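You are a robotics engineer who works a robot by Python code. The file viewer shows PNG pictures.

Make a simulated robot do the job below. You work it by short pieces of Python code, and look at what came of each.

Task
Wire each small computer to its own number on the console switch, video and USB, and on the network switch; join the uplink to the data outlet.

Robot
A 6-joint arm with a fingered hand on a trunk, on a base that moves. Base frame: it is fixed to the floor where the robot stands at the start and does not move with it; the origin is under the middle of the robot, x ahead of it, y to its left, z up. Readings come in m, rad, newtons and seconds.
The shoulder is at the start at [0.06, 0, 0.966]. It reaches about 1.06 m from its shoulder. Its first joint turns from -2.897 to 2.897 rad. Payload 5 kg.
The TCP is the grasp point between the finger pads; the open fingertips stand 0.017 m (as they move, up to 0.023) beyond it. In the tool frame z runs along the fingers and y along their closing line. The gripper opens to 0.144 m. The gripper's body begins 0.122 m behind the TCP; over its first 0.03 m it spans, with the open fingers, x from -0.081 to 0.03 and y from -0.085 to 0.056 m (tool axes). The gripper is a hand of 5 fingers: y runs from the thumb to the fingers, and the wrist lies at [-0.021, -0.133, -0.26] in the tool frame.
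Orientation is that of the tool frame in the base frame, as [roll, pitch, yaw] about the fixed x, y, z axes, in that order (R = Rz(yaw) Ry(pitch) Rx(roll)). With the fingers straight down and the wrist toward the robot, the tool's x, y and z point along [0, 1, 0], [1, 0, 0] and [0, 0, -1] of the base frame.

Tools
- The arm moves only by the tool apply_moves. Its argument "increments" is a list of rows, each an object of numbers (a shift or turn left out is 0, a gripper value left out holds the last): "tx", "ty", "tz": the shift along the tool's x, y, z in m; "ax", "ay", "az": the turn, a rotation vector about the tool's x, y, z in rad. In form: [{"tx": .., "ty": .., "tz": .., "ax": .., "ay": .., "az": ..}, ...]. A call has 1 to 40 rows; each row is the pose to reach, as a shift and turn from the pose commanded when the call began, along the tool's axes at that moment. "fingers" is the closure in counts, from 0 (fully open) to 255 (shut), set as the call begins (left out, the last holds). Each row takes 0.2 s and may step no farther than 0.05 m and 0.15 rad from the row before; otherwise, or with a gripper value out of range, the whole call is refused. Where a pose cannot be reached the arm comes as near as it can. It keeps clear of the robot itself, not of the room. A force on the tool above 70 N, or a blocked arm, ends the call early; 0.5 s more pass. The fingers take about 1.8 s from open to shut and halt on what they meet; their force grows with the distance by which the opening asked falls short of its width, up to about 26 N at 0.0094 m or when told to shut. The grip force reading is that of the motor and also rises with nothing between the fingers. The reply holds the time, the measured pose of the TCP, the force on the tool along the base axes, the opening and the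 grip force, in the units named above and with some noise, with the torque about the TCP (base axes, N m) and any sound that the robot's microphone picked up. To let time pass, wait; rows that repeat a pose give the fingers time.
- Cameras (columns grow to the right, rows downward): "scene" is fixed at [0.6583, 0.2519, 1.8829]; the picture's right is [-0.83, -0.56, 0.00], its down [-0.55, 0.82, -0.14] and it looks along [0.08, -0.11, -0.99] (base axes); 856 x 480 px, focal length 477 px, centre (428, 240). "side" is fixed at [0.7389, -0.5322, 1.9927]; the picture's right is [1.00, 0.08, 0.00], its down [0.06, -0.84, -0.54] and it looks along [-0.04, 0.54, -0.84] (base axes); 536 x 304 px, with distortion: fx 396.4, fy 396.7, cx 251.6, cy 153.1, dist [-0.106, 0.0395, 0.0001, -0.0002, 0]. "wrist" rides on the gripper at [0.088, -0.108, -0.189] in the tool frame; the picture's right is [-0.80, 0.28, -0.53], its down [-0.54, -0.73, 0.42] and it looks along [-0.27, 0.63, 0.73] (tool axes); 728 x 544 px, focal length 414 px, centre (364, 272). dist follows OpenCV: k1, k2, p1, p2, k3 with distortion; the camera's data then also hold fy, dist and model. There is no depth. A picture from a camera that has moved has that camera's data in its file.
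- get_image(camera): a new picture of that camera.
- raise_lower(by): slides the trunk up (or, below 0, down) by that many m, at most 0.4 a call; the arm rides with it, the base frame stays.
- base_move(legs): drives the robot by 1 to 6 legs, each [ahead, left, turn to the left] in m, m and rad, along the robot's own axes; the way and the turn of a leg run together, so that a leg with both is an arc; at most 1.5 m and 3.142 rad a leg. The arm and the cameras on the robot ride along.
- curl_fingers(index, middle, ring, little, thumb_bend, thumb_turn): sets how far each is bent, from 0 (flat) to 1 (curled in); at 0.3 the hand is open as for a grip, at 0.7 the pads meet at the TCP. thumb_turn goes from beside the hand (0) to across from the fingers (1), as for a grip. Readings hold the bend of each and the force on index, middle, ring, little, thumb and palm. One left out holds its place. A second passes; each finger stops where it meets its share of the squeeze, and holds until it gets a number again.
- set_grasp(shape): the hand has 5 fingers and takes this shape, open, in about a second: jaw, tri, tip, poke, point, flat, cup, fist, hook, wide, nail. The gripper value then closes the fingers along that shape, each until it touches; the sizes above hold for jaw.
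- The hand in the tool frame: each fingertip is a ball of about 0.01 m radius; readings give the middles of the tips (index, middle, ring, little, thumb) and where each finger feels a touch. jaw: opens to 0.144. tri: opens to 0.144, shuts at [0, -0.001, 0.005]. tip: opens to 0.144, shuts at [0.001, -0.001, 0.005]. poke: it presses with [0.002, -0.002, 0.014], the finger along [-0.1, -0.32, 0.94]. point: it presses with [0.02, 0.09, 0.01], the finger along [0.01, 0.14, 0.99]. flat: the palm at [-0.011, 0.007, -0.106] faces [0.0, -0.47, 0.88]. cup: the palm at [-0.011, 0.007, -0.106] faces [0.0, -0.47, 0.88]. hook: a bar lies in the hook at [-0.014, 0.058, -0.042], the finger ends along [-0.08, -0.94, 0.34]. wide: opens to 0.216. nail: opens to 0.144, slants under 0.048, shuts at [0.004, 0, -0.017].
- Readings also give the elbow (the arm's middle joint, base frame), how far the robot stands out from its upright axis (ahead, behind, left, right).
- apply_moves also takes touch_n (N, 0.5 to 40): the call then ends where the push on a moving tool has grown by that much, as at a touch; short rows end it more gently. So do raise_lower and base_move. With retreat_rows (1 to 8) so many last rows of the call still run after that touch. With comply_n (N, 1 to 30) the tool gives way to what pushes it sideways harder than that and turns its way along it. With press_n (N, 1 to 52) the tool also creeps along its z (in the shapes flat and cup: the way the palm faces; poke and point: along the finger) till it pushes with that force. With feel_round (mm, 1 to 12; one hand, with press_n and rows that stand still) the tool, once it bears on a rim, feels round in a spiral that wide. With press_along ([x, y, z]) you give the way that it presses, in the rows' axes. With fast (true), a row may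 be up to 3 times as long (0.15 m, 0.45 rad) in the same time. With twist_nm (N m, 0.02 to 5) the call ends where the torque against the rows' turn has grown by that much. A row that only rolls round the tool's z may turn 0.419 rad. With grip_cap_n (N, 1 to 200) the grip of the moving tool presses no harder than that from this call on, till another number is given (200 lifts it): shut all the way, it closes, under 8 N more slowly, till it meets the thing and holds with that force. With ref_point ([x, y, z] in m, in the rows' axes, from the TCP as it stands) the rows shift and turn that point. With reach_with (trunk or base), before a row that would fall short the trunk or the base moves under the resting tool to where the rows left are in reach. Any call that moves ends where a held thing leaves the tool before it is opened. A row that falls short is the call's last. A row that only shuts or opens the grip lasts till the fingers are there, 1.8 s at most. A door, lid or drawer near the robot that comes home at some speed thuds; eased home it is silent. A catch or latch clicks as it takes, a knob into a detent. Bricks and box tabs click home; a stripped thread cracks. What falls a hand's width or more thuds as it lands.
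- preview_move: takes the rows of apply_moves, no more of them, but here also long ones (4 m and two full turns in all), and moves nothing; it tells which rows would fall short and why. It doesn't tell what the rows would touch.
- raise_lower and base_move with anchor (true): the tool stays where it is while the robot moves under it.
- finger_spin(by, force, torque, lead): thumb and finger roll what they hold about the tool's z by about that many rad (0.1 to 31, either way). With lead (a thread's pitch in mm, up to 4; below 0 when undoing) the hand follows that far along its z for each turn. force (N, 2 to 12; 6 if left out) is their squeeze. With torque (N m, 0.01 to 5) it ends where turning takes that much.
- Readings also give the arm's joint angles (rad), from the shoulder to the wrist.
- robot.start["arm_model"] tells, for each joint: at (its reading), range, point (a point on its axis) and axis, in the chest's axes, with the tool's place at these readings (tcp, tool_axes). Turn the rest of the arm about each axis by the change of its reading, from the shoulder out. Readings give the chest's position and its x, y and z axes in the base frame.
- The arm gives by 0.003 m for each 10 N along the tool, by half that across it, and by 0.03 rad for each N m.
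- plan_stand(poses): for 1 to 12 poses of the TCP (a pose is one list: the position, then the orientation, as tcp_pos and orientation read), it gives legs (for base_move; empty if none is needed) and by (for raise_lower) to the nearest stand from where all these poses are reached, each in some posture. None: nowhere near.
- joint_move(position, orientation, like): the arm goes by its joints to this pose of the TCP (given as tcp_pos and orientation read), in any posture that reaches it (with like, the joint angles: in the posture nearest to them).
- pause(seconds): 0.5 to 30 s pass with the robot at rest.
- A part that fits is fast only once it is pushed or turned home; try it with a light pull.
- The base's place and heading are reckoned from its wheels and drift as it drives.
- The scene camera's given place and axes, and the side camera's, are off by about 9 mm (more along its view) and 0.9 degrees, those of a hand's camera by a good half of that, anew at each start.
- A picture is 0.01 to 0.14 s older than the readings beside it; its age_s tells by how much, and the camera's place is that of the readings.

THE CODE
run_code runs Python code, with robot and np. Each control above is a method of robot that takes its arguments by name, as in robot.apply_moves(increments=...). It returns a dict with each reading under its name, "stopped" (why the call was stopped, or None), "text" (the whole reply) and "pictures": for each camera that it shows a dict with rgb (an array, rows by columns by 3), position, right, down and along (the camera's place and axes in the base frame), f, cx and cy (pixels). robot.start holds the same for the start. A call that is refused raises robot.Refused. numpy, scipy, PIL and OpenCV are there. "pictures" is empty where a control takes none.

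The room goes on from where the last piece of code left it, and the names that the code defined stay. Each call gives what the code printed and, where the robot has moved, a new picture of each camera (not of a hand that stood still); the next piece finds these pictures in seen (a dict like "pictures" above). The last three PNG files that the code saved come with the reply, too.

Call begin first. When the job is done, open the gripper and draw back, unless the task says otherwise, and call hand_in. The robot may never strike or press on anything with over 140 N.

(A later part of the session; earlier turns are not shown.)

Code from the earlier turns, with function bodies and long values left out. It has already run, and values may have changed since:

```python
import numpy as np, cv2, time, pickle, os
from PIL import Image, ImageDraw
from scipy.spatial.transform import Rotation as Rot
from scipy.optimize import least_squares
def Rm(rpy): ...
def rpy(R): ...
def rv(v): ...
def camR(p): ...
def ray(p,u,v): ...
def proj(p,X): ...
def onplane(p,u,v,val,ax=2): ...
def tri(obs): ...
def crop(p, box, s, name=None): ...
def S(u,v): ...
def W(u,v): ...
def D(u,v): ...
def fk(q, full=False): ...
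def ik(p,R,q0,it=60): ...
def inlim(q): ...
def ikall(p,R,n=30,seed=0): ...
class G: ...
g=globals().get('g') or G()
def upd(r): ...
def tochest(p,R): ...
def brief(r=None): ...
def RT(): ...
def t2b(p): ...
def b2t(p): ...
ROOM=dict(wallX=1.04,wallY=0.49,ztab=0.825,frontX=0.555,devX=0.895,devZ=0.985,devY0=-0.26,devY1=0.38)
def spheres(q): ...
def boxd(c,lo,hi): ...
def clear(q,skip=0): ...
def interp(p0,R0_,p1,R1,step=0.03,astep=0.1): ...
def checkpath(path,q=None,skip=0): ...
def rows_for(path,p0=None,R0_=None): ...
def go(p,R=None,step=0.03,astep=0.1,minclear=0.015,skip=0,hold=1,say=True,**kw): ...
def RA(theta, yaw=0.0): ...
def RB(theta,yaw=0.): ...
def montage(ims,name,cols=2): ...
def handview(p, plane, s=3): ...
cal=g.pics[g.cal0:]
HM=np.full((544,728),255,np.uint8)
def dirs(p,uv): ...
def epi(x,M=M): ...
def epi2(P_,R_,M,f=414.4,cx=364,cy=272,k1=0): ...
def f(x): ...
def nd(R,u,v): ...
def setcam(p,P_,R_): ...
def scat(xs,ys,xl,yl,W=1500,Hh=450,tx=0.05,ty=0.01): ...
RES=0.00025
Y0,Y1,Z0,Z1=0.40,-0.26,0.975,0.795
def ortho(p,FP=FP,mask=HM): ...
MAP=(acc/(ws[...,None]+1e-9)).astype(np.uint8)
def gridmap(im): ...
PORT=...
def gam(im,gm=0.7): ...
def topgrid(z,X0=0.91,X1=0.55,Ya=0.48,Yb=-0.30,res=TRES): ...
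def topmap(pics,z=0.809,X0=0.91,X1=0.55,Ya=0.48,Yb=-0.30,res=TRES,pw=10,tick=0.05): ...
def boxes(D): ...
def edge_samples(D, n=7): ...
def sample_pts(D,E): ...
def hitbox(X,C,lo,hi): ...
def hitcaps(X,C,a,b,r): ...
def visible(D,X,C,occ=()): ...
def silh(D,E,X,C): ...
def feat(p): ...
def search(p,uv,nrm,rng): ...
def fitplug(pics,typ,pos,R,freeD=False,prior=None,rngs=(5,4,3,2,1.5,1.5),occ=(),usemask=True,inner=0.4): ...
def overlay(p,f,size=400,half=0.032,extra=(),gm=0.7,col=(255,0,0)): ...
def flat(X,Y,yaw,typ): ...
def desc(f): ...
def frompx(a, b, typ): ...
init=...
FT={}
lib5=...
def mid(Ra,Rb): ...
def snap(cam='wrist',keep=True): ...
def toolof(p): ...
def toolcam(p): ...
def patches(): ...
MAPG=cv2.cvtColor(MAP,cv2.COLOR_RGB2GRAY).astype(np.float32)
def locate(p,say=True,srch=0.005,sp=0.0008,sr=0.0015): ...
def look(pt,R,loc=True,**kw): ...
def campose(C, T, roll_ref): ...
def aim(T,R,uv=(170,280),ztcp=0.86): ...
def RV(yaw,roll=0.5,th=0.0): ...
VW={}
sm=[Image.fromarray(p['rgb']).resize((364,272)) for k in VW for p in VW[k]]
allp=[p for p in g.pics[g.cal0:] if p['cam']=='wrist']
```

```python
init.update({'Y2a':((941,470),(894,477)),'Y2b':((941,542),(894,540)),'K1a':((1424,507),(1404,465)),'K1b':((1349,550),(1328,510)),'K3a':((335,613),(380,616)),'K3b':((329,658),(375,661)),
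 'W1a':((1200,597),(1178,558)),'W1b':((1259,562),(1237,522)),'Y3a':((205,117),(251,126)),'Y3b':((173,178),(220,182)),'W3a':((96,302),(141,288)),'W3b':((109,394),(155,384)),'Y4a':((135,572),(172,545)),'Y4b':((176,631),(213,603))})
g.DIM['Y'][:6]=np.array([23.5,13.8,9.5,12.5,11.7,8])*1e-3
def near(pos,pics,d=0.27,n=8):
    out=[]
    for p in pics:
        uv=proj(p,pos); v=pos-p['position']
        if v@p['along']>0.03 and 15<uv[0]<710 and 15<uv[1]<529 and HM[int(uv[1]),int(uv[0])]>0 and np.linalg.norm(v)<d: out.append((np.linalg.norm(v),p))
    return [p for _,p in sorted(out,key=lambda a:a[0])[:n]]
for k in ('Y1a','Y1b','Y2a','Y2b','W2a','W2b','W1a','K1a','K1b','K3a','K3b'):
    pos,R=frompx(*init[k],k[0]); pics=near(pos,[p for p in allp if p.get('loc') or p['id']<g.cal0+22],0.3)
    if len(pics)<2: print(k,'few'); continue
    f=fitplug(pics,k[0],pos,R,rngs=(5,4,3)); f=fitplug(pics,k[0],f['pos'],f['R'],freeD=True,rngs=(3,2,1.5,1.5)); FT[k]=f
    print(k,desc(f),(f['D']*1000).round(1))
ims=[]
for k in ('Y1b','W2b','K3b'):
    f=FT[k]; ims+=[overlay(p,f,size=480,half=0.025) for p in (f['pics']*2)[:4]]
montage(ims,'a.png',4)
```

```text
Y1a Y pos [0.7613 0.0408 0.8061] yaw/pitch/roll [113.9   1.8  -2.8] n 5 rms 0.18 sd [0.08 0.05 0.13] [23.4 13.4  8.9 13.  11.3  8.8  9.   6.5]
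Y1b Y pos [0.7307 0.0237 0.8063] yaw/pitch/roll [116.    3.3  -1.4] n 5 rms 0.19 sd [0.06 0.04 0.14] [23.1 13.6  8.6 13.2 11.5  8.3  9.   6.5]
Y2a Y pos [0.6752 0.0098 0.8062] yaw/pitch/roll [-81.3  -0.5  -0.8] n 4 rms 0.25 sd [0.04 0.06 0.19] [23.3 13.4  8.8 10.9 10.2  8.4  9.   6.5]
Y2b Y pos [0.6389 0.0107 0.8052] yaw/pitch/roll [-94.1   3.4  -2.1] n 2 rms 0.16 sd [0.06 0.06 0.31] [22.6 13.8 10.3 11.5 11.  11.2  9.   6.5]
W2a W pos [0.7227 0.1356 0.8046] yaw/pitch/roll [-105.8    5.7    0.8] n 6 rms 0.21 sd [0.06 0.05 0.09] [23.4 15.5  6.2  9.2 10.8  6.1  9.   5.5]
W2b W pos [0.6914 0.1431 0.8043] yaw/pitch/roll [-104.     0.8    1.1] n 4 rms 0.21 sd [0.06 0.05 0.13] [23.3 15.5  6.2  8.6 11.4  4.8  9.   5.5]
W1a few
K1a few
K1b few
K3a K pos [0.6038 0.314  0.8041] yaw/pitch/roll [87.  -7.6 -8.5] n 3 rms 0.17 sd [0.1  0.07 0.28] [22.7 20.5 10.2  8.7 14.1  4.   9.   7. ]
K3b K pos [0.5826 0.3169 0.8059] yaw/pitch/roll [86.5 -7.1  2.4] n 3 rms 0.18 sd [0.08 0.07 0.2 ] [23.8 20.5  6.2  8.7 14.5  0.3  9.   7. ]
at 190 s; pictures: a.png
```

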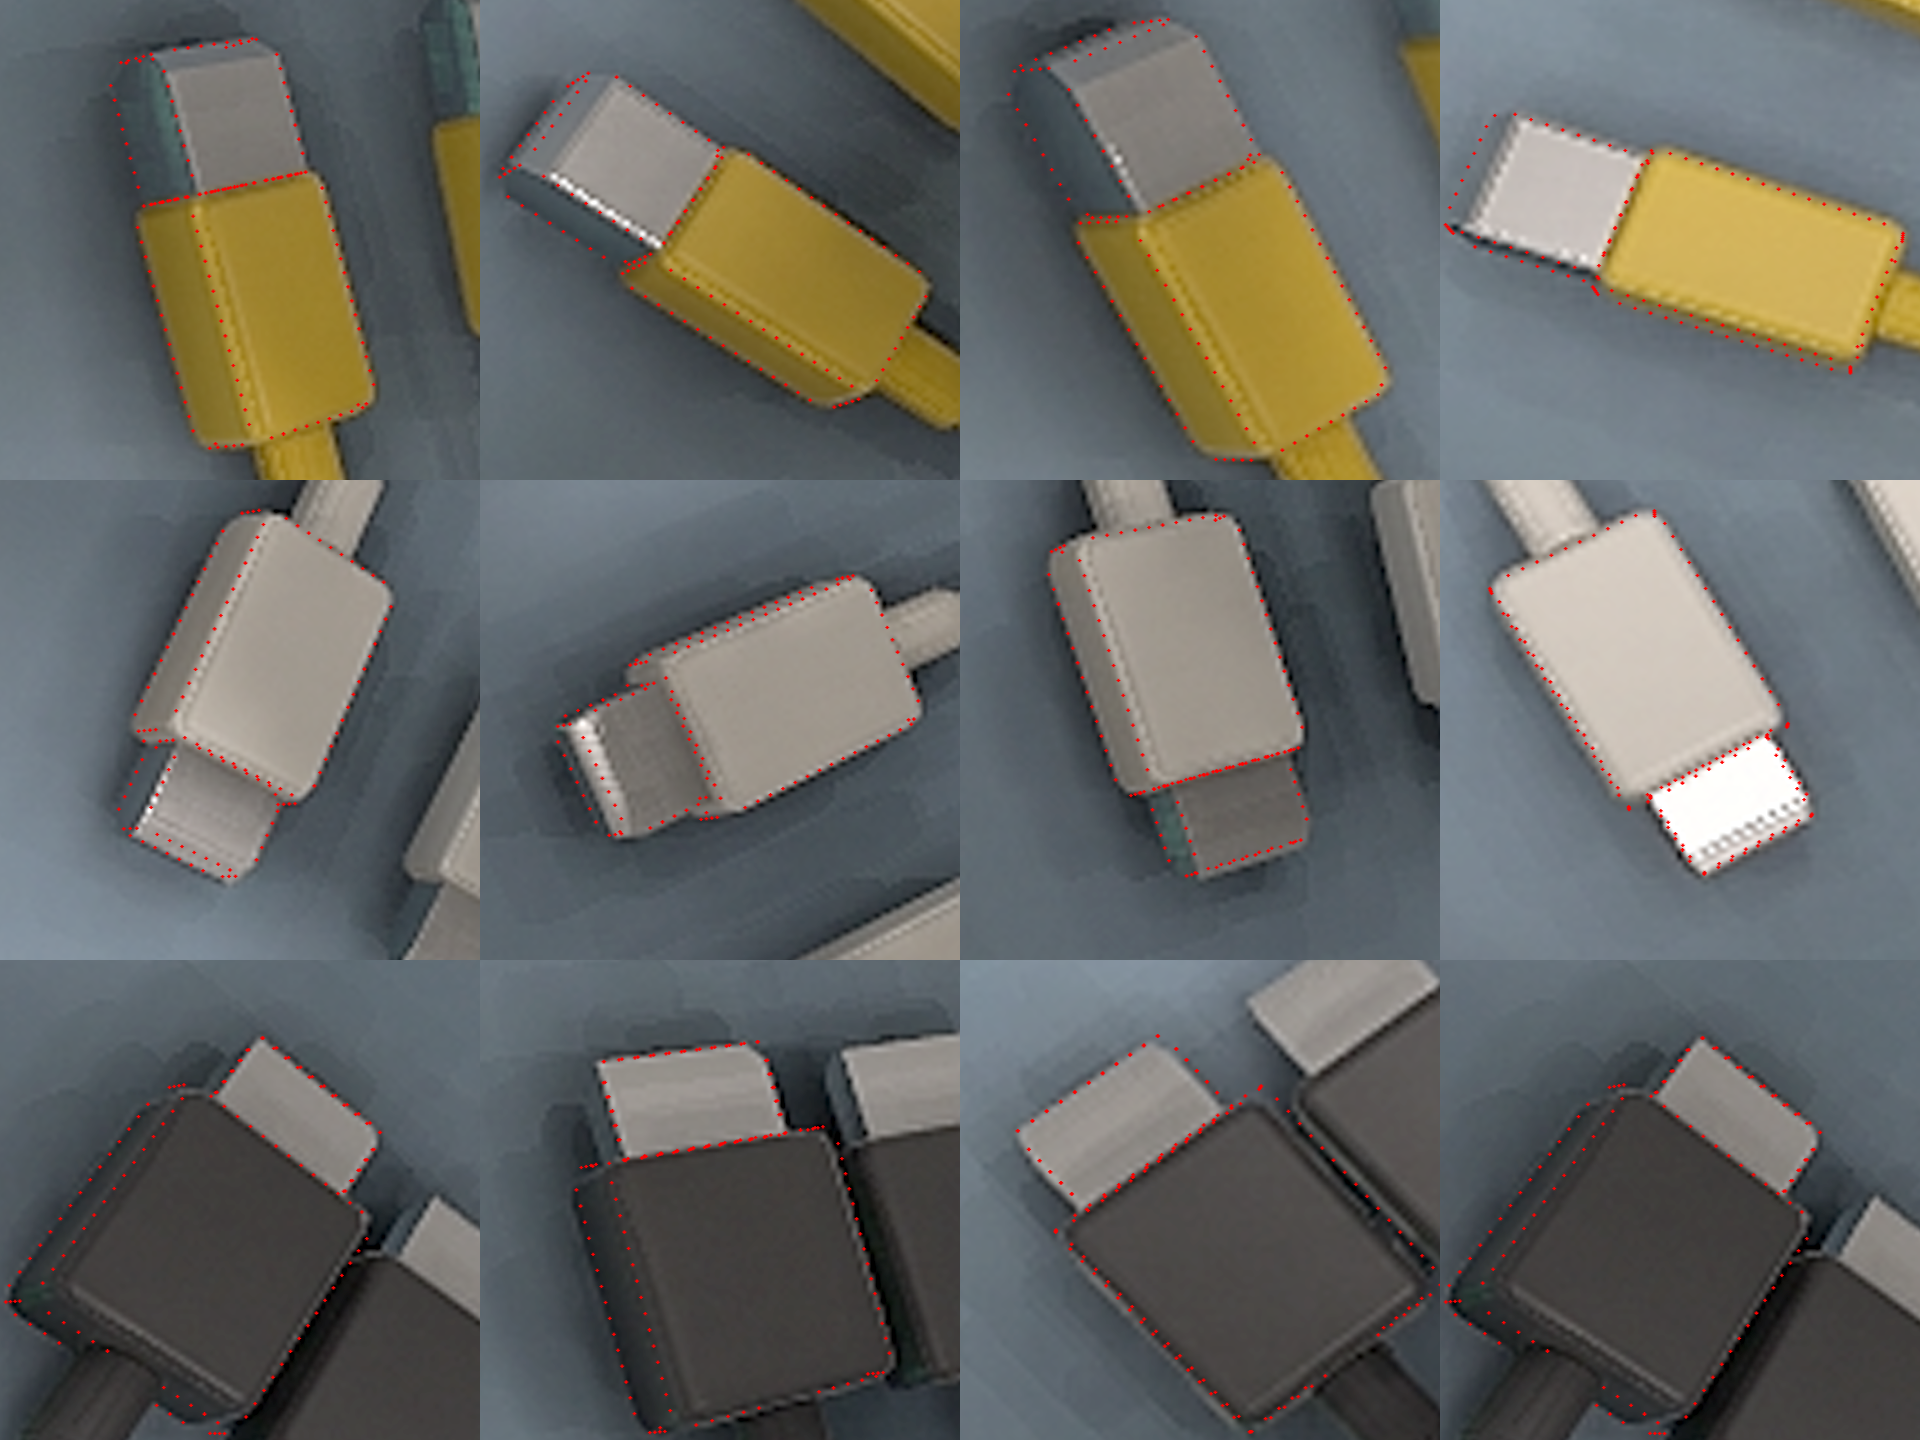

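```python
lib6 = r'''
# dims: 0-2 body L,W,H ; 3-5 nose L,W,H ; 6 relief L ; 7 relief D ; 8 taper length ; 9 taper y ; 10 taper z
RB_,RN_=0.0013,0.0004
def edge_samples(D):
    out=[]
    def add(kind,ax,s1,s2,L,mg):
        m=max(2,int(L/0.0014)); mg=min(0.3,mg/L)
        for t in np.linspace(mg,1-mg,m): out.append((kind,ax,s1,s2,t))
    for s1 in (-1,1):
        for s2 in (-1,1):
            for ax in range(3): add(0,ax,s1,s2,D[ax],0.002)
            add(1,0,s1,s2,D[3]-D[8],0.001)
        add(2,1,1,s1,D[4],0.0015); add(2,2,1,s1,D[5],0.0015); add(3,1,1,s1,D[4],0.0015); add(3,2,1,s1,D[5],0.0015)
    for s1 in (-1,1): add(4,0,s1,0,D[6],0.002)
    return np.array(out)
def sample_pts(D,E,C):
    n=len(E); kind=E[:,0].astype(int); ax=E[:,1].astype(int); s1,s2,t=E[:,2],E[:,3],E[:,4]; i=np.arange(n)
    o0=np.where(ax==0,1,0); o1=np.where(ax==2,1,2)
    cen=np.zeros((n,3)); hf=np.zeros((n,3)); r=np.zeros(n)
    cen[kind==0]=[-D[0]/2,0,0]; hf[kind==0]=D[:3]/2; r[kind==0]=RB_
    m=(kind==1)|(kind==2); cen[m]=[(D[3]-D[8])/2,0,0]; hf[m]=[(D[3]-D[8])/2,D[4]/2,D[5]/2]; r[kind==1]=RN_
    m=kind==3; cen[m]=[D[3]/2,0,0]; hf[m]=[D[3]/2,D[4]/2-D[9],D[5]/2-D[10]]
    m=kind==4; cen[m]=[-D[0]-D[6]/2,0,0]; hf[m]=[D[6]/2,0,0]
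    X=cen.copy(); T=np.zeros((n,3)); T[i,ax]=1; N1=np.zeros((n,3)); N2=np.zeros((n,3)); N1[i,o0]=s1; N2[i,o1]=s2
    X[i,ax]+=(2*t-1)*hf[i,ax]; X+=N1*(hf[i,o0]-r)[:,None]+N2*(hf[i,o1]-r)[:,None]
    tp=np.where(ax==1,D[10],D[9]); sl=N1*tp[:,None]+N2*D[8]; sl/=np.linalg.norm(sl,axis=1,keepdims=True)+1e-12
    N1=np.where((kind==2)[:,None],sl,N1); N2=np.where((kind==3)[:,None],sl,N2)
    d=C-X; f1=(d*N1).sum(1)>0; f2=(d*N2).sum(1)>0; sil=f1!=f2; vis=f1|f2
    ns=np.cross(T,d); ns/=np.linalg.norm(ns,axis=1,keepdims=True); bis=N1+N2; bis/=np.linalg.norm(bis,axis=1,keepdims=True)
    m=kind==4; X[m]+=ns[m]*(s1[m]*D[7]/2)[:,None]; sil[m]=True; vis[m]=True
    ns*=np.sign((ns*bis).sum(1))[:,None]; X+=np.where(sil[:,None],ns,bis)*r[:,None]
    B=boxes(D); m=kind!=0; vis[m]&=~hitbox(X[m],C,B[0][0]+0.0003,B[0][1]-0.0003)
    m=kind==0; vis[m]&=~hitbox(X[m],C,B[1][0]-0.0002,B[1][1]+0.0002)
    vis[m]&=~hitcaps(X[m],C,np.array([-D[0]-0.002,0,0]),np.array([-D[0]-D[6],0,0]),D[7]/2+0.0005)
    return X,T,vis,sil
def fitplug(pics,typ,pos,R,freeD=None,prior=None,rngs=(5,4,3,2,1.5,1.5),occ=(),usemask=True,inner=0.35,kw=(1,1,0.7,1,0.6)):
    D=g.DIM[typ].copy(); E=edge_samples(D); pos=np.array(pos,float); R=np.array(R); p0,R0_=pos.copy(),R.copy(); fd=list(freeD or [])
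    for rng in rngs:
        obs=[]
        for p in pics:
            C=R.T@(p['position']-pos); X,T,v,sil=sample_pts(D,E,C); Xw=X@R.T+pos
            for a,b,r in occ: v&=~hitcaps(Xw,p['position'],a,b,r)
            uv=proj(p,Xw); t=proj(p,Xw+0.0005*T@R.T)-uv; t/=np.linalg.norm(t,axis=1,keepdims=True)+1e-9; n=np.c_[-t[:,1],t[:,0]]
            h,w_=p['rgb'].shape[:2]; v&=(uv[:,0]>3)&(uv[:,0]<w_-4)&(uv[:,1]>3)&(uv[:,1]<h-4)&((Xw-p['position'])@p['along']>0.02)
            if usemask is not False and p['cam']=='wrist': v[v]=(HM if usemask is True else usemask)[uv[v,1].astype(int),uv[v,0].astype(int)]>0
            if v.sum()<8: continue
            off,st=search(p,uv[v],n[v],rng); w=np.clip(st/12,0,1)*(st>2.5)*np.where(sil[v],1,inner)*np.array(kw)[E[v,0].astype(int)]
            obs.append((p,np.where(v)[0],uv[v]+off[:,None]*n[v],n[v],w,C,X))
        def res(x):
            Dn=D.copy(); Dn[fd]+=x[6:]; Rn=R@rv(x[3:6]*50); pn=pos+x[:3]; out=[]
            for p,idx,tg,n,w,C,X in obs:
                Xn=sample_pts(Dn,E,C)[0] if fd else X
                e=((proj(p,Xn[idx]@Rn.T+pn)-tg)*n).sum(1); c=max(0.4,rng*0.25); out.append(w*np.sign(e)*c*np.sqrt(np.log1p((e/c)**2)))
            out.append(np.r_[(pn-p0)/0.01,Rot.from_matrix(R0_.T@Rn).as_rotvec()/0.3,(Dn-g.DIM[typ])[fd]/0.002])
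            if prior: out.append(prior(pn,Rn))
            return np.concatenate(out)
        s=least_squares(res,np.zeros(6+len(fd)),x_scale=1e-3,max_nfev=12*(7+len(fd)),method='lm',xtol=1e-4,ftol=1e-4)
        pos=pos+s.x[:3]; R=R@rv(s.x[3:6]*50); D[fd]+=s.x[6:]
    try: sd=np.sqrt(np.diag(np.linalg.inv(s.jac.T@s.jac)))*0.6
    except Exception: sd=np.ones(6)
    score=0
    for p,idx,tg,n,w,C,X in obs:
        e=((proj(p,X[idx]@R.T+pos)-tg)*n).sum(1); score+=float((w*np.exp(-0.5*(e/0.5)**2)).sum())
    return dict(pos=pos,R=R,D=D,typ=typ,n=len(obs),rms=float(np.sqrt(np.mean(s.fun**2))),sd=sd,pics=[o[0] for o in obs],score=score)
def overlay(p,f,size=400,half=0.032,extra=(),gm=0.7,col=(255,0,0),dots=True,cen=None):
    D=f['D']; c=f['pos']+f['R']@np.array([-0.005,0,0]) if cen is None else cen; uv=proj(p,c); hw=half*p['f']/np.linalg.norm(c-p['position']); s=size/(2*hw)
    A=np.array([[s,0,size/2-s*uv[0]],[0,s,size/2-s*uv[1]]]); im=gam(cv2.warpAffine(p['rgb'],A,(size,size),flags=cv2.INTER_CUBIC),gm).copy()
    X,T,v,sil=sample_pts(D,edge_samples(D),f['R'].T@(p['position']-f['pos']))
    if dots:
        for q in proj(p,X[v]@f['R'].T+f['pos']): cv2.circle(im,tuple(int(round(a*16)) for a in A@np.r_[q,1]),18,col,-1,cv2.LINE_AA,4)
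    for q in extra: cv2.circle(im,tuple(int(round(a*16)) for a in A@np.r_[proj(p,q),1]),20,(0,255,0),-1,cv2.LINE_AA,4)
    return im
def flatprior(sa=0.01,z=None,sz=0.0005):
    def pr(pn,Rn): return np.r_[Rn[2,0]/sa,Rn[2,1]/sa,0 if z is None else (pn[2]-z)/sz]
    return pr
'''
open('lib6.py','w').write(lib6); exec(lib6)
g.DIM={'Y':np.array([24,14,10,13,11.7,8,9,6.5,2.5,0.5,1.2])*1e-3,'W':np.array([24,16,7.5,9.5,12,4.5,9,5.5,2,0.5,1])*1e-3,'K':np.array([24,21,10,8.5,14,4.5,9,7,2,0.5,1])*1e-3}
ROOM['ztab']=0.801
for k in ('Y1a','Y1b','Y2a','W2a','W2b','K1a','K1b','K2a','K2b','K3a','K3b'):
    pos,R=frompx(*init[k],k[0]); pics=near(pos,[p for p in allp if p.get('loc') or p['id']<g.cal0+22],0.36)
    if len(pics)<2: print(k,'few'); continue
    f=fitplug(pics,k[0],pos,R,rngs=(5,4,3),prior=flatprior(0.002)); f=fitplug(pics,k[0],f['pos'],f['R'],freeD=[0,1,2,3,4,5,7,8,9,10],rngs=(3,2,1.5,1.5),prior=flatprior(0.002)); FT[k]=f
    print(k,desc(f),(f['D']*1000).round(1))
ims=[]
for k in ('Y1b','W2b','K3b'):
    f=FT[k]; ims+=[overlay(p,f,size=480,half=0.025) for p in (f['pics']*2)[:4]]
montage(ims,'a.png',4)
```

```text
Y1a Y pos [0.7609 0.0413 0.8065] yaw/pitch/roll [114.4   0.   -0. ] n 8 rms 0.17 sd [0.09 0.12 0.09] [24.2 13.4 10.6 12.5 11.3  8.4  9.   6.8  1.9  0.3  1.7]
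Y1b Y pos [0.7307 0.0234 0.8068] yaw/pitch/roll [117.2   0.   -0. ] n 7 rms 0.18 sd [0.09 0.12 0.1 ] [23.  13.7 10.3 13.7 11.1  8.8  9.   6.8  2.5  0.1  1.8]
Y2a Y pos [0.6753 0.0098 0.806 ] yaw/pitch/roll [-81.2  -0.   -0. ] n 5 rms 0.23 sd [0.04 0.06 0.12] [23.6 13.6 10.2 13.3 10.4  6.7  9.   6.7  2.2  0.1  1.8]
W2a W pos [0.7221 0.1355 0.8058] yaw/pitch/roll [-108.3    0.     0. ] n 8 rms 0.21 sd [0.05 0.08 0.09] [23.7 15.8  7.7  9.2 12.3  3.6  9.   6.2  1.1  1.2  1. ]
W2b W pos [0.6913 0.143  0.8046] yaw/pitch/roll [-104.1   -0.     0. ] n 6 rms 0.20 sd [0.04 0.1  0.09] [23.6 15.6  7.9  8.8 11.4  5.3  9.   6.3  0.4  0.3  2.5]
K1a few
K1b few
K2a K pos [ 0.7961 -0.212   0.807 ] yaw/pitch/roll [-47.6   0.   -0. ] n 2 rms 0.18 sd [0.21 0.16 0.17] [22.9 19.6  9.4  8.6 14.   3.9  9.   7.3  1.9  0.5  1. ]
K2b K pos [ 0.7618 -0.2396  0.8056] yaw/pitch/roll [-52.7   0.   -0. ] n 2 rms 0.20 sd [0.15 0.15 0.17] [23.6 19.3 11.2  8.7 14.   4.6  9.   7.4  1.2  0.3  1. ]
K3a K pos [0.6033 0.3133 0.8054] yaw/pitch/roll [86.6 -0.  -0. ] n 4 rms 0.15 sd [0.05 0.06 0.09] [23.5 19.8  9.5  9.2 14.1  5.1  9.   7.2  2.3  0.9  1.5]
K3b K pos [0.5821 0.3165 0.8051] yaw/pitch/roll [86.1 -0.   0. ] n 3 rms 0.12 sd [0.08 0.08 0.2 ] [23.3 19.8  9.9  9.1 14.3  4.6  9.   7.   2.1  0.7  0.8]
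at 190 s; pictures: a.png
```

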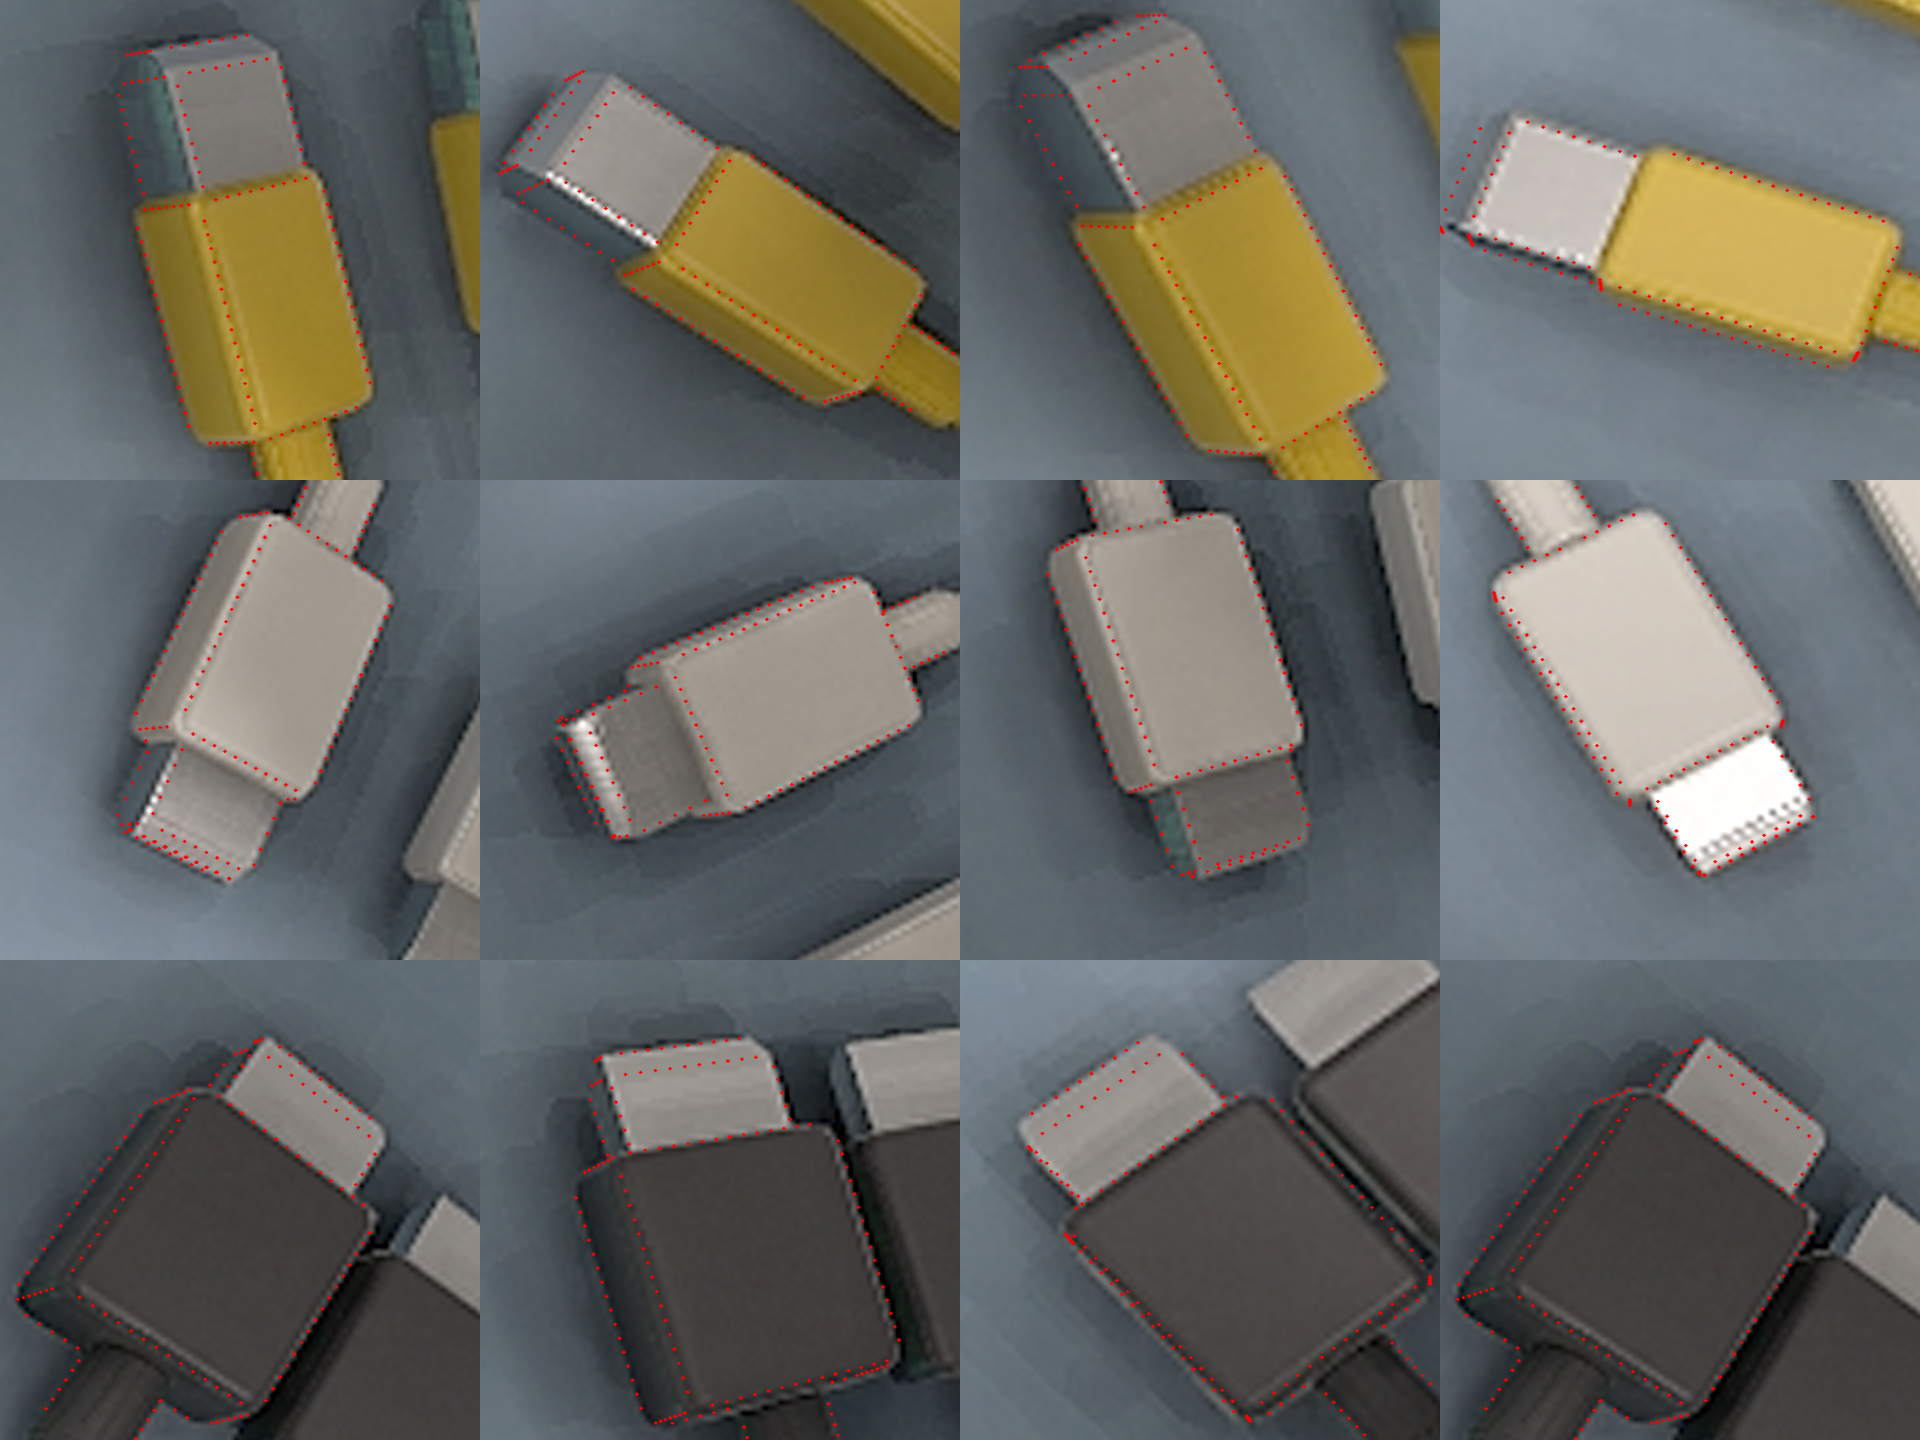

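```python
g.DIM={'Y':np.array([23.7,13.7,10.5,13.5,11.4,8,9,6.8,2.2,0.3,1.6])*1e-3,'W':np.array([23.7,15.8,7.8,9.3,11.8,4.5,9,6.2,1.8,0.5,1])*1e-3,'K':np.array([23.6,19.8,9.9,9,14,4.5,9,7.1,2,0.6,1])*1e-3}
def tipover(p,s=6,box=(280,290,420,440),r=0.01):
    q=toolcam(p); im=gam(crop(p,box,s),0.6).copy()
    for t in p['tips'][[0,4]]:
        d=t-q['position']; d/=np.linalg.norm(d); a=np.cross(d,[1,0,0]); a/=np.linalg.norm(a); b=np.cross(d,a)
        for ang in np.linspace(0,6.28,40):
            uv=(proj(q,t+r*(np.cos(ang)*a+np.sin(ang)*b))+0.5-box[:2])*s-0.5; cv2.circle(im,(int(uv[0]),int(uv[1])),1,(255,0,0),-1)
    return im
go(t2b((0.80,0.085,0.86)),RA(0.5,0.0))
upd(robot.apply_moves(increments=[{}]*2,fingers=205)); p1=look((0.80,0.085,0.83),RA(0.5,0.0)); print(g.r['fingertips'],g.r['width'])
r=go(t2b((0.80,0.085,0.805)),RA(0.5,0.0),step=0.002,minclear=-0.02,touch_n=2.5); print(r['text'])
upd(robot.pause(seconds=0.5)); brief(); p2=snap(); locate(p2)
tp,tR=toolof(p2); print('tips z by vision',[b2t(tp+tR@t) for t in p2['tips'][[0,4]]],'by reading',[b2t(g.p+g.R@t) for t in p2['tips'][[0,4]]])
go(g.p+[0,0,0.03],minclear=-0.02)
montage([tipover(p1,5),tipover(p2,5)],'a.png')
```

```text
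t 194.1 p [0.7819, 0.201, 0.8581] o [-3.14, -0.499, 0.146] F [0.4, -0.3, -0.2] w 0.0169 ff [0.1, 0.0, 0.1, 0.1, 0.0, 0.0] q [-0.445, 0.393, 0.0, 1.778, -1.281, 1.272, 2.339] stop None
locate (25, 0.19, array([-0.4, -0.1, -0.6,  0.6,  0.1,  1.3]))
[[-0.0005, 0.0217, 0.0062], [-0.0124, -0.0055, -0.0655], [-0.0352, -0.0098, -0.0784], [-0.0519, -0.0116, -0.0887], [0.0005, -0.0245, 0.0043]] 0.0271
t 198.2 p [0.7792, 0.2023, 0.8192] o [-3.14, -0.499, 0.144] F [-1.2, -0.6, -0.3] w 0.0275 ff [0.1, 0.0, 0.0, 0.1, 0.4, 0.0] q [-0.449, 0.447, 0.0, 1.812, -1.3, 1.21, 2.44] stop stopped in row 7: the force on the tool changed by as much as was asked; the commanded pose now lies on the row's line, as far along as the tool got
time: 198.2
tcp_pos: [0.7792, 0.2023, 0.8192]
orientation: [-3.14, -0.499, 0.144]
force: [-1.2, -0.6, -0.3]
torque: [-0.02, 0.0, 0.01]
width: 0.0275
finger_force: 0.1
shape: tip
bend: [0.62, 0.93, 0.95, 0.96, 0.62, 1.0]
finger forces: [0.1, 0.0, 0.0, 0.1, 0.4, 0.0]
fingertips: [[-0.0005, 0.0217, 0.0062], [-0.0124, -0.0055, -0.0655], [-0.0352, -0.0098, -0.0784], [-0.0519, -0.0116, -0.0887], [0.0005, -0.0245, 0.0043]]
touch: [-, -, -, -, [-0.0078, -0.028, 0.0169]]
joint angles: [-0.449, 0.447, 0.0, 1.812, -1.3, 1.21, 2.44]
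elbow: [0.3339, 0.1203, 1.2686]
joints allow a turn about the tool's z of: [1.745, -1.396]
trunk travel left (down, up): [-0.375, 0.215]
robot x, y, heading: [0.1159, 0.0077, 0.143]
stands out: [0.7, 0.319, 0.319, 0.319]
chest position: [0.1175, 0.0094, 0.9664]
chest axes: [[0.9901, 0.14, -0.0011], [-0.14, 0.9901, -0.001], [0.0009, 0.0011, 1.0]]
stopped in row 7: the force on the tool changed by as much as was asked; the commanded pose now lies on the row's line, as far along as the tool got
t 198.8 p [0.7792, 0.2023, 0.8192] o [-3.14, -0.499, 0.144] F [0.36, -0.32, 0.58] w 0.0275 ff [0.0, 0.0, 0.0, 0.1, 0.3, 0.1] q [-0.449, 0.447, 0.0, 1.812, -1.3, 1.211, 2.44] stop None
locate (23, 0.19, array([ 0.7, -0.7, -0.6, -0.3, -0.4,  0.7]))
tips z by vision [array([0.8017, 0.0636, 0.8123]), array([0.8016, 0.1098, 0.8145])] by reading [array([0.8015, 0.0648, 0.8135]), array([0.8016, 0.111 , 0.8157])]
t 199.5 p [0.7811, 0.202, 0.8492] o [-3.141, -0.498, 0.146] F [0.1, -0.2, 1.3] w 0.0275 ff [0.0, 0.1, 0.0, 0.1, 0.0, 0.0] q [-0.449, 0.405, 0.0, 1.787, -1.285, 1.257, 2.361] stop None
at 199 s; pictures: scene, wrist, side, a.png
```

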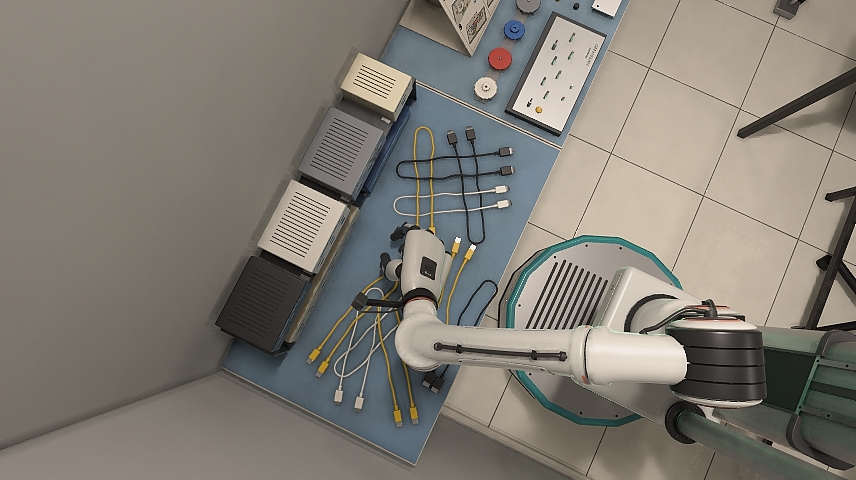

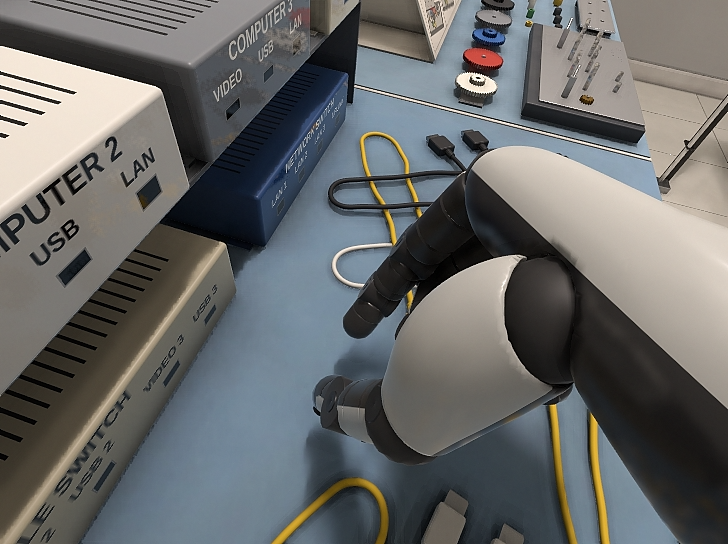

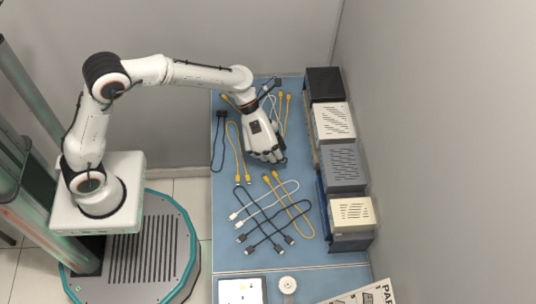

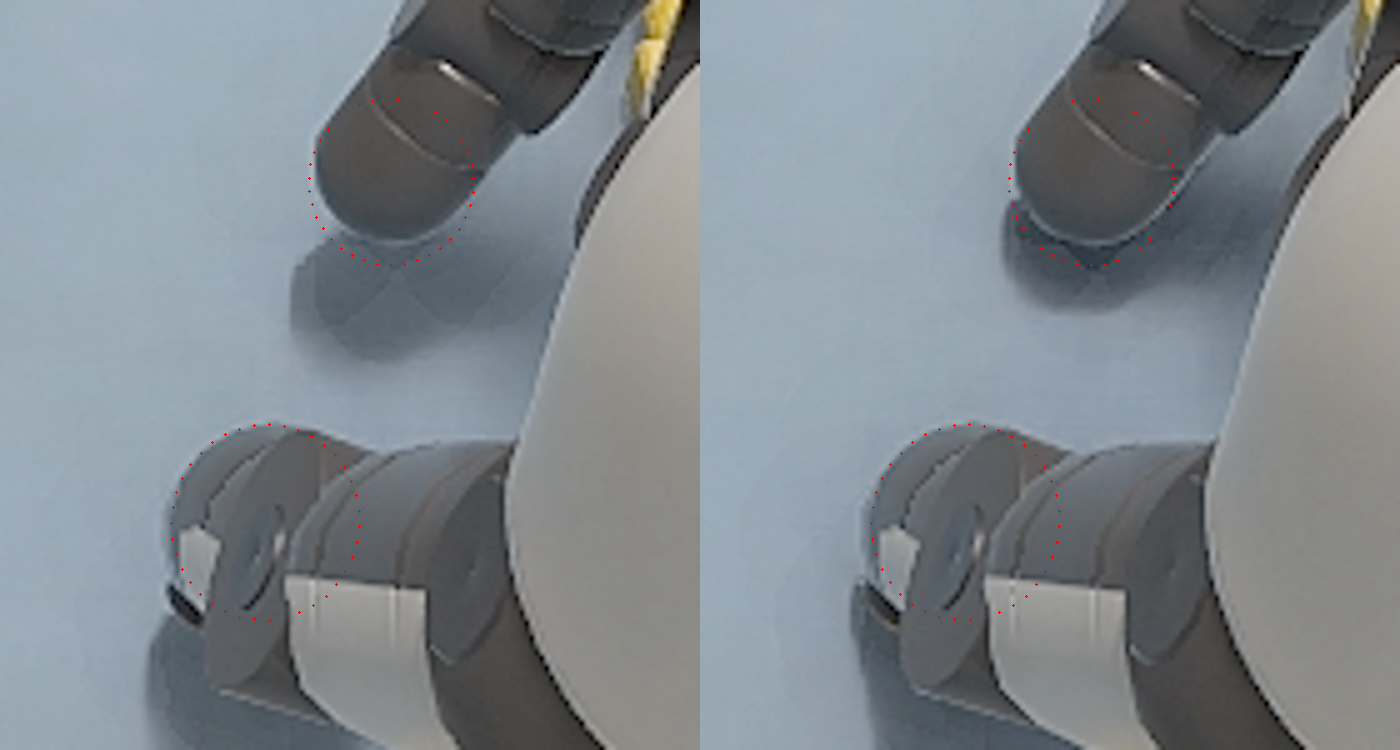

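```python
def touchdown(R,xy=(0.80,0.085),z0=0.828,n=3.0,zend=0.785):
    go(t2b((*xy,z0)),R,minclear=-0.02,say=False)
    r=go(t2b((*xy,zend)),R,step=0.0015,minclear=-0.05,touch_n=n,say=False,hold=0)
    r=upd(robot.pause(seconds=0.5)); p=snap(); locate(p,say=False); tp,tR=toolof(p)
    print('  tcp z',tp[2].round(4),g.p[2],'tips z',[(tp+tR@t)[2].round(4) for t in p['tips'][[0,4]]],'touch',r.get('touch'),'F',r['mean force'],r['finger forces'],p['tips'][[0,4]].tolist())
    go(g.p+[0,0,0.015],minclear=-0.03,say=False); return p
for th,ro in ((0,0),(0,0.1),(0,-0.1),(0.25,0),(0.25,0.1)):
    print(th,ro); touchdown(RA(th,0.6)@rv([ro,0,0]),n=4)
```

```text
0 0
t 204.0 p [0.7795, 0.2012, 0.8179] o [3.137, 0.001, 0.749] F [-0.1, -0.9, 0.4] w 0.0287 ff [0.1, 0.1, 0.0, 0.1, 0.8, 0.1] q [-0.354, 0.468, 0.0, 1.665, -1.094, 1.155, 1.44] stop stopped in row 9: the force on the tool changed by as much as was asked; the commanded pose now lies on the row's line, as far along as the tool got
  tcp z 0.8174 0.8181 tips z [np.float64(0.8112), np.float64(0.8131)] touch None F [-0.16, 0.27, 0.71] [0.0, 0.0, 0.1, 0.0, 0.2, 0.1] [[-0.0002, 0.0235, 0.0063], [-0.0001, -0.0263, 0.0041]]
0 0.1
t 208.2 p [0.7805, 0.2009, 0.821] o [-3.043, 0.003, 0.748] F [0.6, 0.2, 0.4] w 0.0291 ff [0.9, 0.0, 0.0, 0.0, 0.0, 0.0] q [-0.309, 0.473, 0.0, 1.616, -0.955, 1.152, 1.302] stop stopped in row 8: the force on the tool changed by as much as was asked; the commanded pose now lies on the row's line, as far along as the tool got
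  tcp z 0.8205 0.8214 tips z [np.float64(0.8127), np.float64(0.819)] touch [[0.0038, 0.0258, 0.0186], None, None, None, None] F [0.0, 0.44, 1.13] [2.1, 0.0, 0.0, 0.0, 0.0, 0.0] [[-0.0004, 0.0237, 0.0055], [-0.0001, -0.0263, 0.0041]]
0 -0.1
t 212.7 p [0.7809, 0.2014, 0.8196] o [3.045, -0.007, 0.741] F [0.2, 0.0, 1.1] w 0.0293 ff [0.0, 0.0, 0.0, 0.0, 1.3, 0.0] q [-0.394, 0.473, 0.0, 1.688, -1.218, 1.189, 1.55] stop stopped in row 9: the force on the tool changed by as much as was asked; the commanded pose now lies on the row's line, as far along as the tool got
  tcp z 0.8199 0.8196 tips z [np.float64(0.8166), np.float64(0.8128)] touch [None, None, None, None, [0.0051, -0.0308, 0.0176]] F [0.02, 0.27, 1.34] [0.0, 0.0, 0.0, 0.1, 1.5, 0.0] [[-0.0002, 0.0236, 0.0056], [-0.0005, -0.0254, 0.0046]]
0.25 0
t 217.6 p [0.7799, 0.2008, 0.8181] o [-3.139, -0.245, 0.741] F [-1.1, 0.4, 0.9] w 0.0296 ff [0.1, 0.0, 0.0, 0.0, 0.7, 0.0] q [-0.321, 0.34, 0.0, 1.888, -1.134, 0.833, 1.813] stop stopped in row 10: the force on the tool changed by as much as was asked; the commanded pose now lies on the row's line, as far along as the tool got
  tcp z 0.8175 0.8186 tips z [np.float64(0.8119), np.float64(0.8135)] touch [None, None, None, None, [-0.0076, -0.0279, 0.0177]] F [0.15, 0.53, 0.31] [0.0, 0.0, 0.0, 0.0, 0.5, 0.0] [[-0.0002, 0.0236, 0.0056], [0.0, -0.0257, 0.0042]]
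0.25 0.1
t 221.6 p [0.7806, 0.1991, 0.8205] o [-3.05, -0.248, 0.742] F [1.2, 1.0, 3.0] w 0.0267 ff [2.5, 0.0, 0.0, 0.0, 0.1, 0.0] q [-0.272, 0.335, 0.0, 1.862, -0.965, 0.784, 1.653] stop stopped in row 9: the force on the tool changed by as much as was asked; the commanded pose now lies on the row's line, as far along as the tool got
  tcp z 0.8195 0.8205 tips z [np.float64(0.8119), np.float64(0.8177)] touch [[-0.0077, 0.0254, 0.0162], None, None, None, None] F [0.98, 0.66, 2.61] [2.6, 0.0, 0.0, 0.0, 0.0, 0.0] [[-0.0002, 0.0236, 0.0056], [0.0, -0.0257, 0.0042]]
at 223 s; pictures: scene, wrist, side
```

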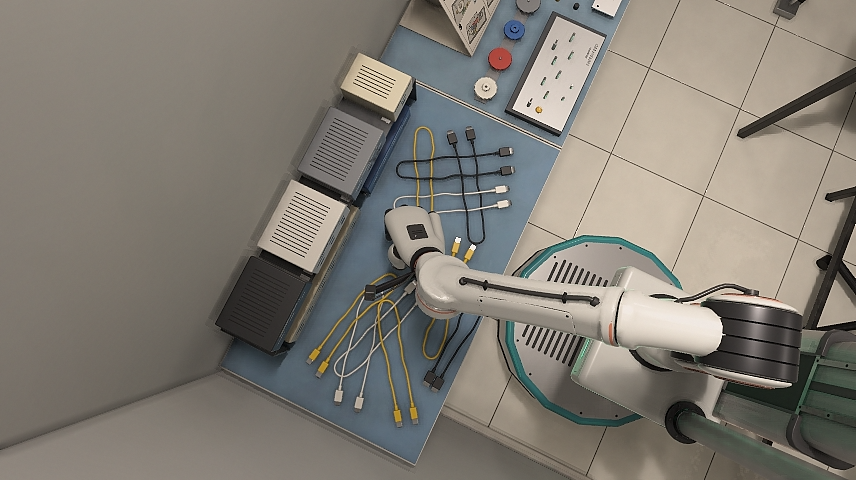

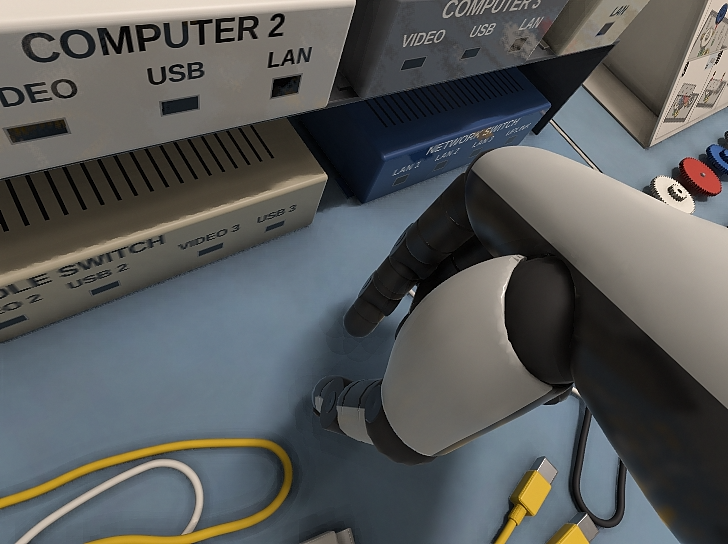

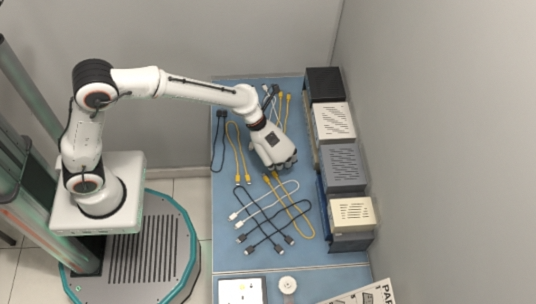

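```python
go(t2b((0.75,0.05,0.93)),RA(0.3,0.3),minclear=-0.01)
for pt in [(0.675,0.02),(0.65,-0.18),(0.75,0.14),(0.62,0.3),(0.78,-0.2)]:
    print(pt)
    for sgn in (-1,1):
        q=g.q.copy(); p0=t2b((*pt,0.93)); c=checkpath(interp(g.p,g.R,p0,RA(0.3,0.3))); q=c['q']; out=[]
        for yaw in (np.arange(0,-200,-20) if sgn<0 else np.arange(20,260,20)):
            R=RA(0.3,np.radians(yaw)); q,e=ik(*tochest(p0,R),q); q2,e2=ik(*tochest(t2b((*pt,0.818)),R),q)
            out.append('%d:%s%.2f/%.2f'%(yaw,'' if max(e,e2)<1e-3 else 'X',min(inlim(q),inlim(q2)),clear(q2,15)[0]))
            if min(inlim(q),inlim(q2))<-0.2 or e>1e-3: break
        print('   ',' '.join(out),q2)
```

```text
t 224.4 p [0.7337, 0.159, 0.9298] o [-3.141, -0.303, 0.445] F [0.1, -0.2, -0.2] w 0.028 ff [0.1, 0.0, 0.0, 0.0, 0.0, 0.0] q [-0.354, 0.112, 0.0, 1.902, -1.129, 1.206, 1.785] stop None
(0.675, 0.02)
    0:0.44/0.10 -20:0.63/0.10 -40:0.61/0.10 -60:0.53/0.10 -80:0.26/0.09 -100:0.03/0.07 -120:0.02/0.06 -140:-0.28/0.06 [ 0.0093  0.7511  0.      1.2546 -0.4708  2.21    3.2779]
    20:0.28/0.10 40:0.18/0.10 60:0.15/0.10 80:0.20/0.10 100:0.32/0.10 120:0.49/0.10 140:0.68/0.10 160:0.87/0.10 180:0.61/0.10 200:0.23/0.07 220:-0.23/0.06 [ 0.0093  0.7511  0.      1.2546 -0.4708  2.21   -3.0053]
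(0.65, -0.18)
    0:0.27/0.09 -20:0.42/0.10 -40:0.61/0.10 -60:0.63/0.10 -80:0.56/0.10 -100:0.29/0.08 -120:0.03/0.05 -140:-0.04/0.04 -160:-0.22/0.01 [ 0.4001  0.7689  0.      1.225  -0.5188  2.2476  3.2205]
    20:0.18/0.08 40:0.16/0.06 60:0.23/0.05 80:0.36/0.05 100:0.53/0.05 120:0.72/0.06 140:0.84/0.06 160:0.55/0.02 180:0.15/-0.03 200:-0.32/0.01 [ 0.4001  0.7689  0.      1.225  -0.5188  2.2476 -3.0626]
(0.75, 0.14)
    0:0.84/0.10 -20:0.80/0.08 -40:0.45/0.06 -60:X-0.99/0.04 [-0.4447  0.9185  0.      0.9649 -2.5181  3.8561  0.9444]
    20:0.66/0.10 40:0.51/0.10 60:0.43/0.10 80:0.44/0.10 100:0.53/0.09 120:0.68/0.07 140:0.89/0.06 160:1.12/0.05 180:0.83/0.03 200:0.38/0.01 220:X-1.10/-0.00 [-0.1547  1.0855  0.      0.6675 -1.6919  3.7423 -4.1   ]
(0.62, 0.3)
    0:0.70/0.01 -20:0.58/-0.02 -40:0.22/-0.02 -60:X-0.99/-0.01 [-0.74    0.8444  0.      1.094  -2.317   3.8479  1.2497]
    20:0.68/0.05 40:0.49/0.06 60:0.35/0.08 80:0.28/0.10 100:0.28/0.10 120:0.37/0.10 140:0.51/0.10 160:0.70/0.10 180:0.91/0.10 200:0.80/0.10 220:0.45/0.10 240:-0.06/0.09 [-0.5     0.8537  0.      1.0782 -0.3915  2.2375 -2.8549]
(0.78, -0.2)
    0:0.69/0.08 -20:0.87/0.06 -40:0.89/0.04 -60:0.60/0.03 -80:-1.04/0.01 [ 0.0934  0.9782  0.      0.8598 -2.6618  3.8977  0.7196]
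    20:0.58/0.06 40:0.55/0.05 60:0.61/0.03 80:0.75/0.03 100:0.95/0.02 120:1.20/-0.02 140:0.88/-0.05 160:0.26/-0.05 180:X0.14/-0.05 [ 0.4276  1.2382  0.      0.3917 -0.449   2.5218 -2.7701]
at 224 s; pictures: scene, wrist, side
```

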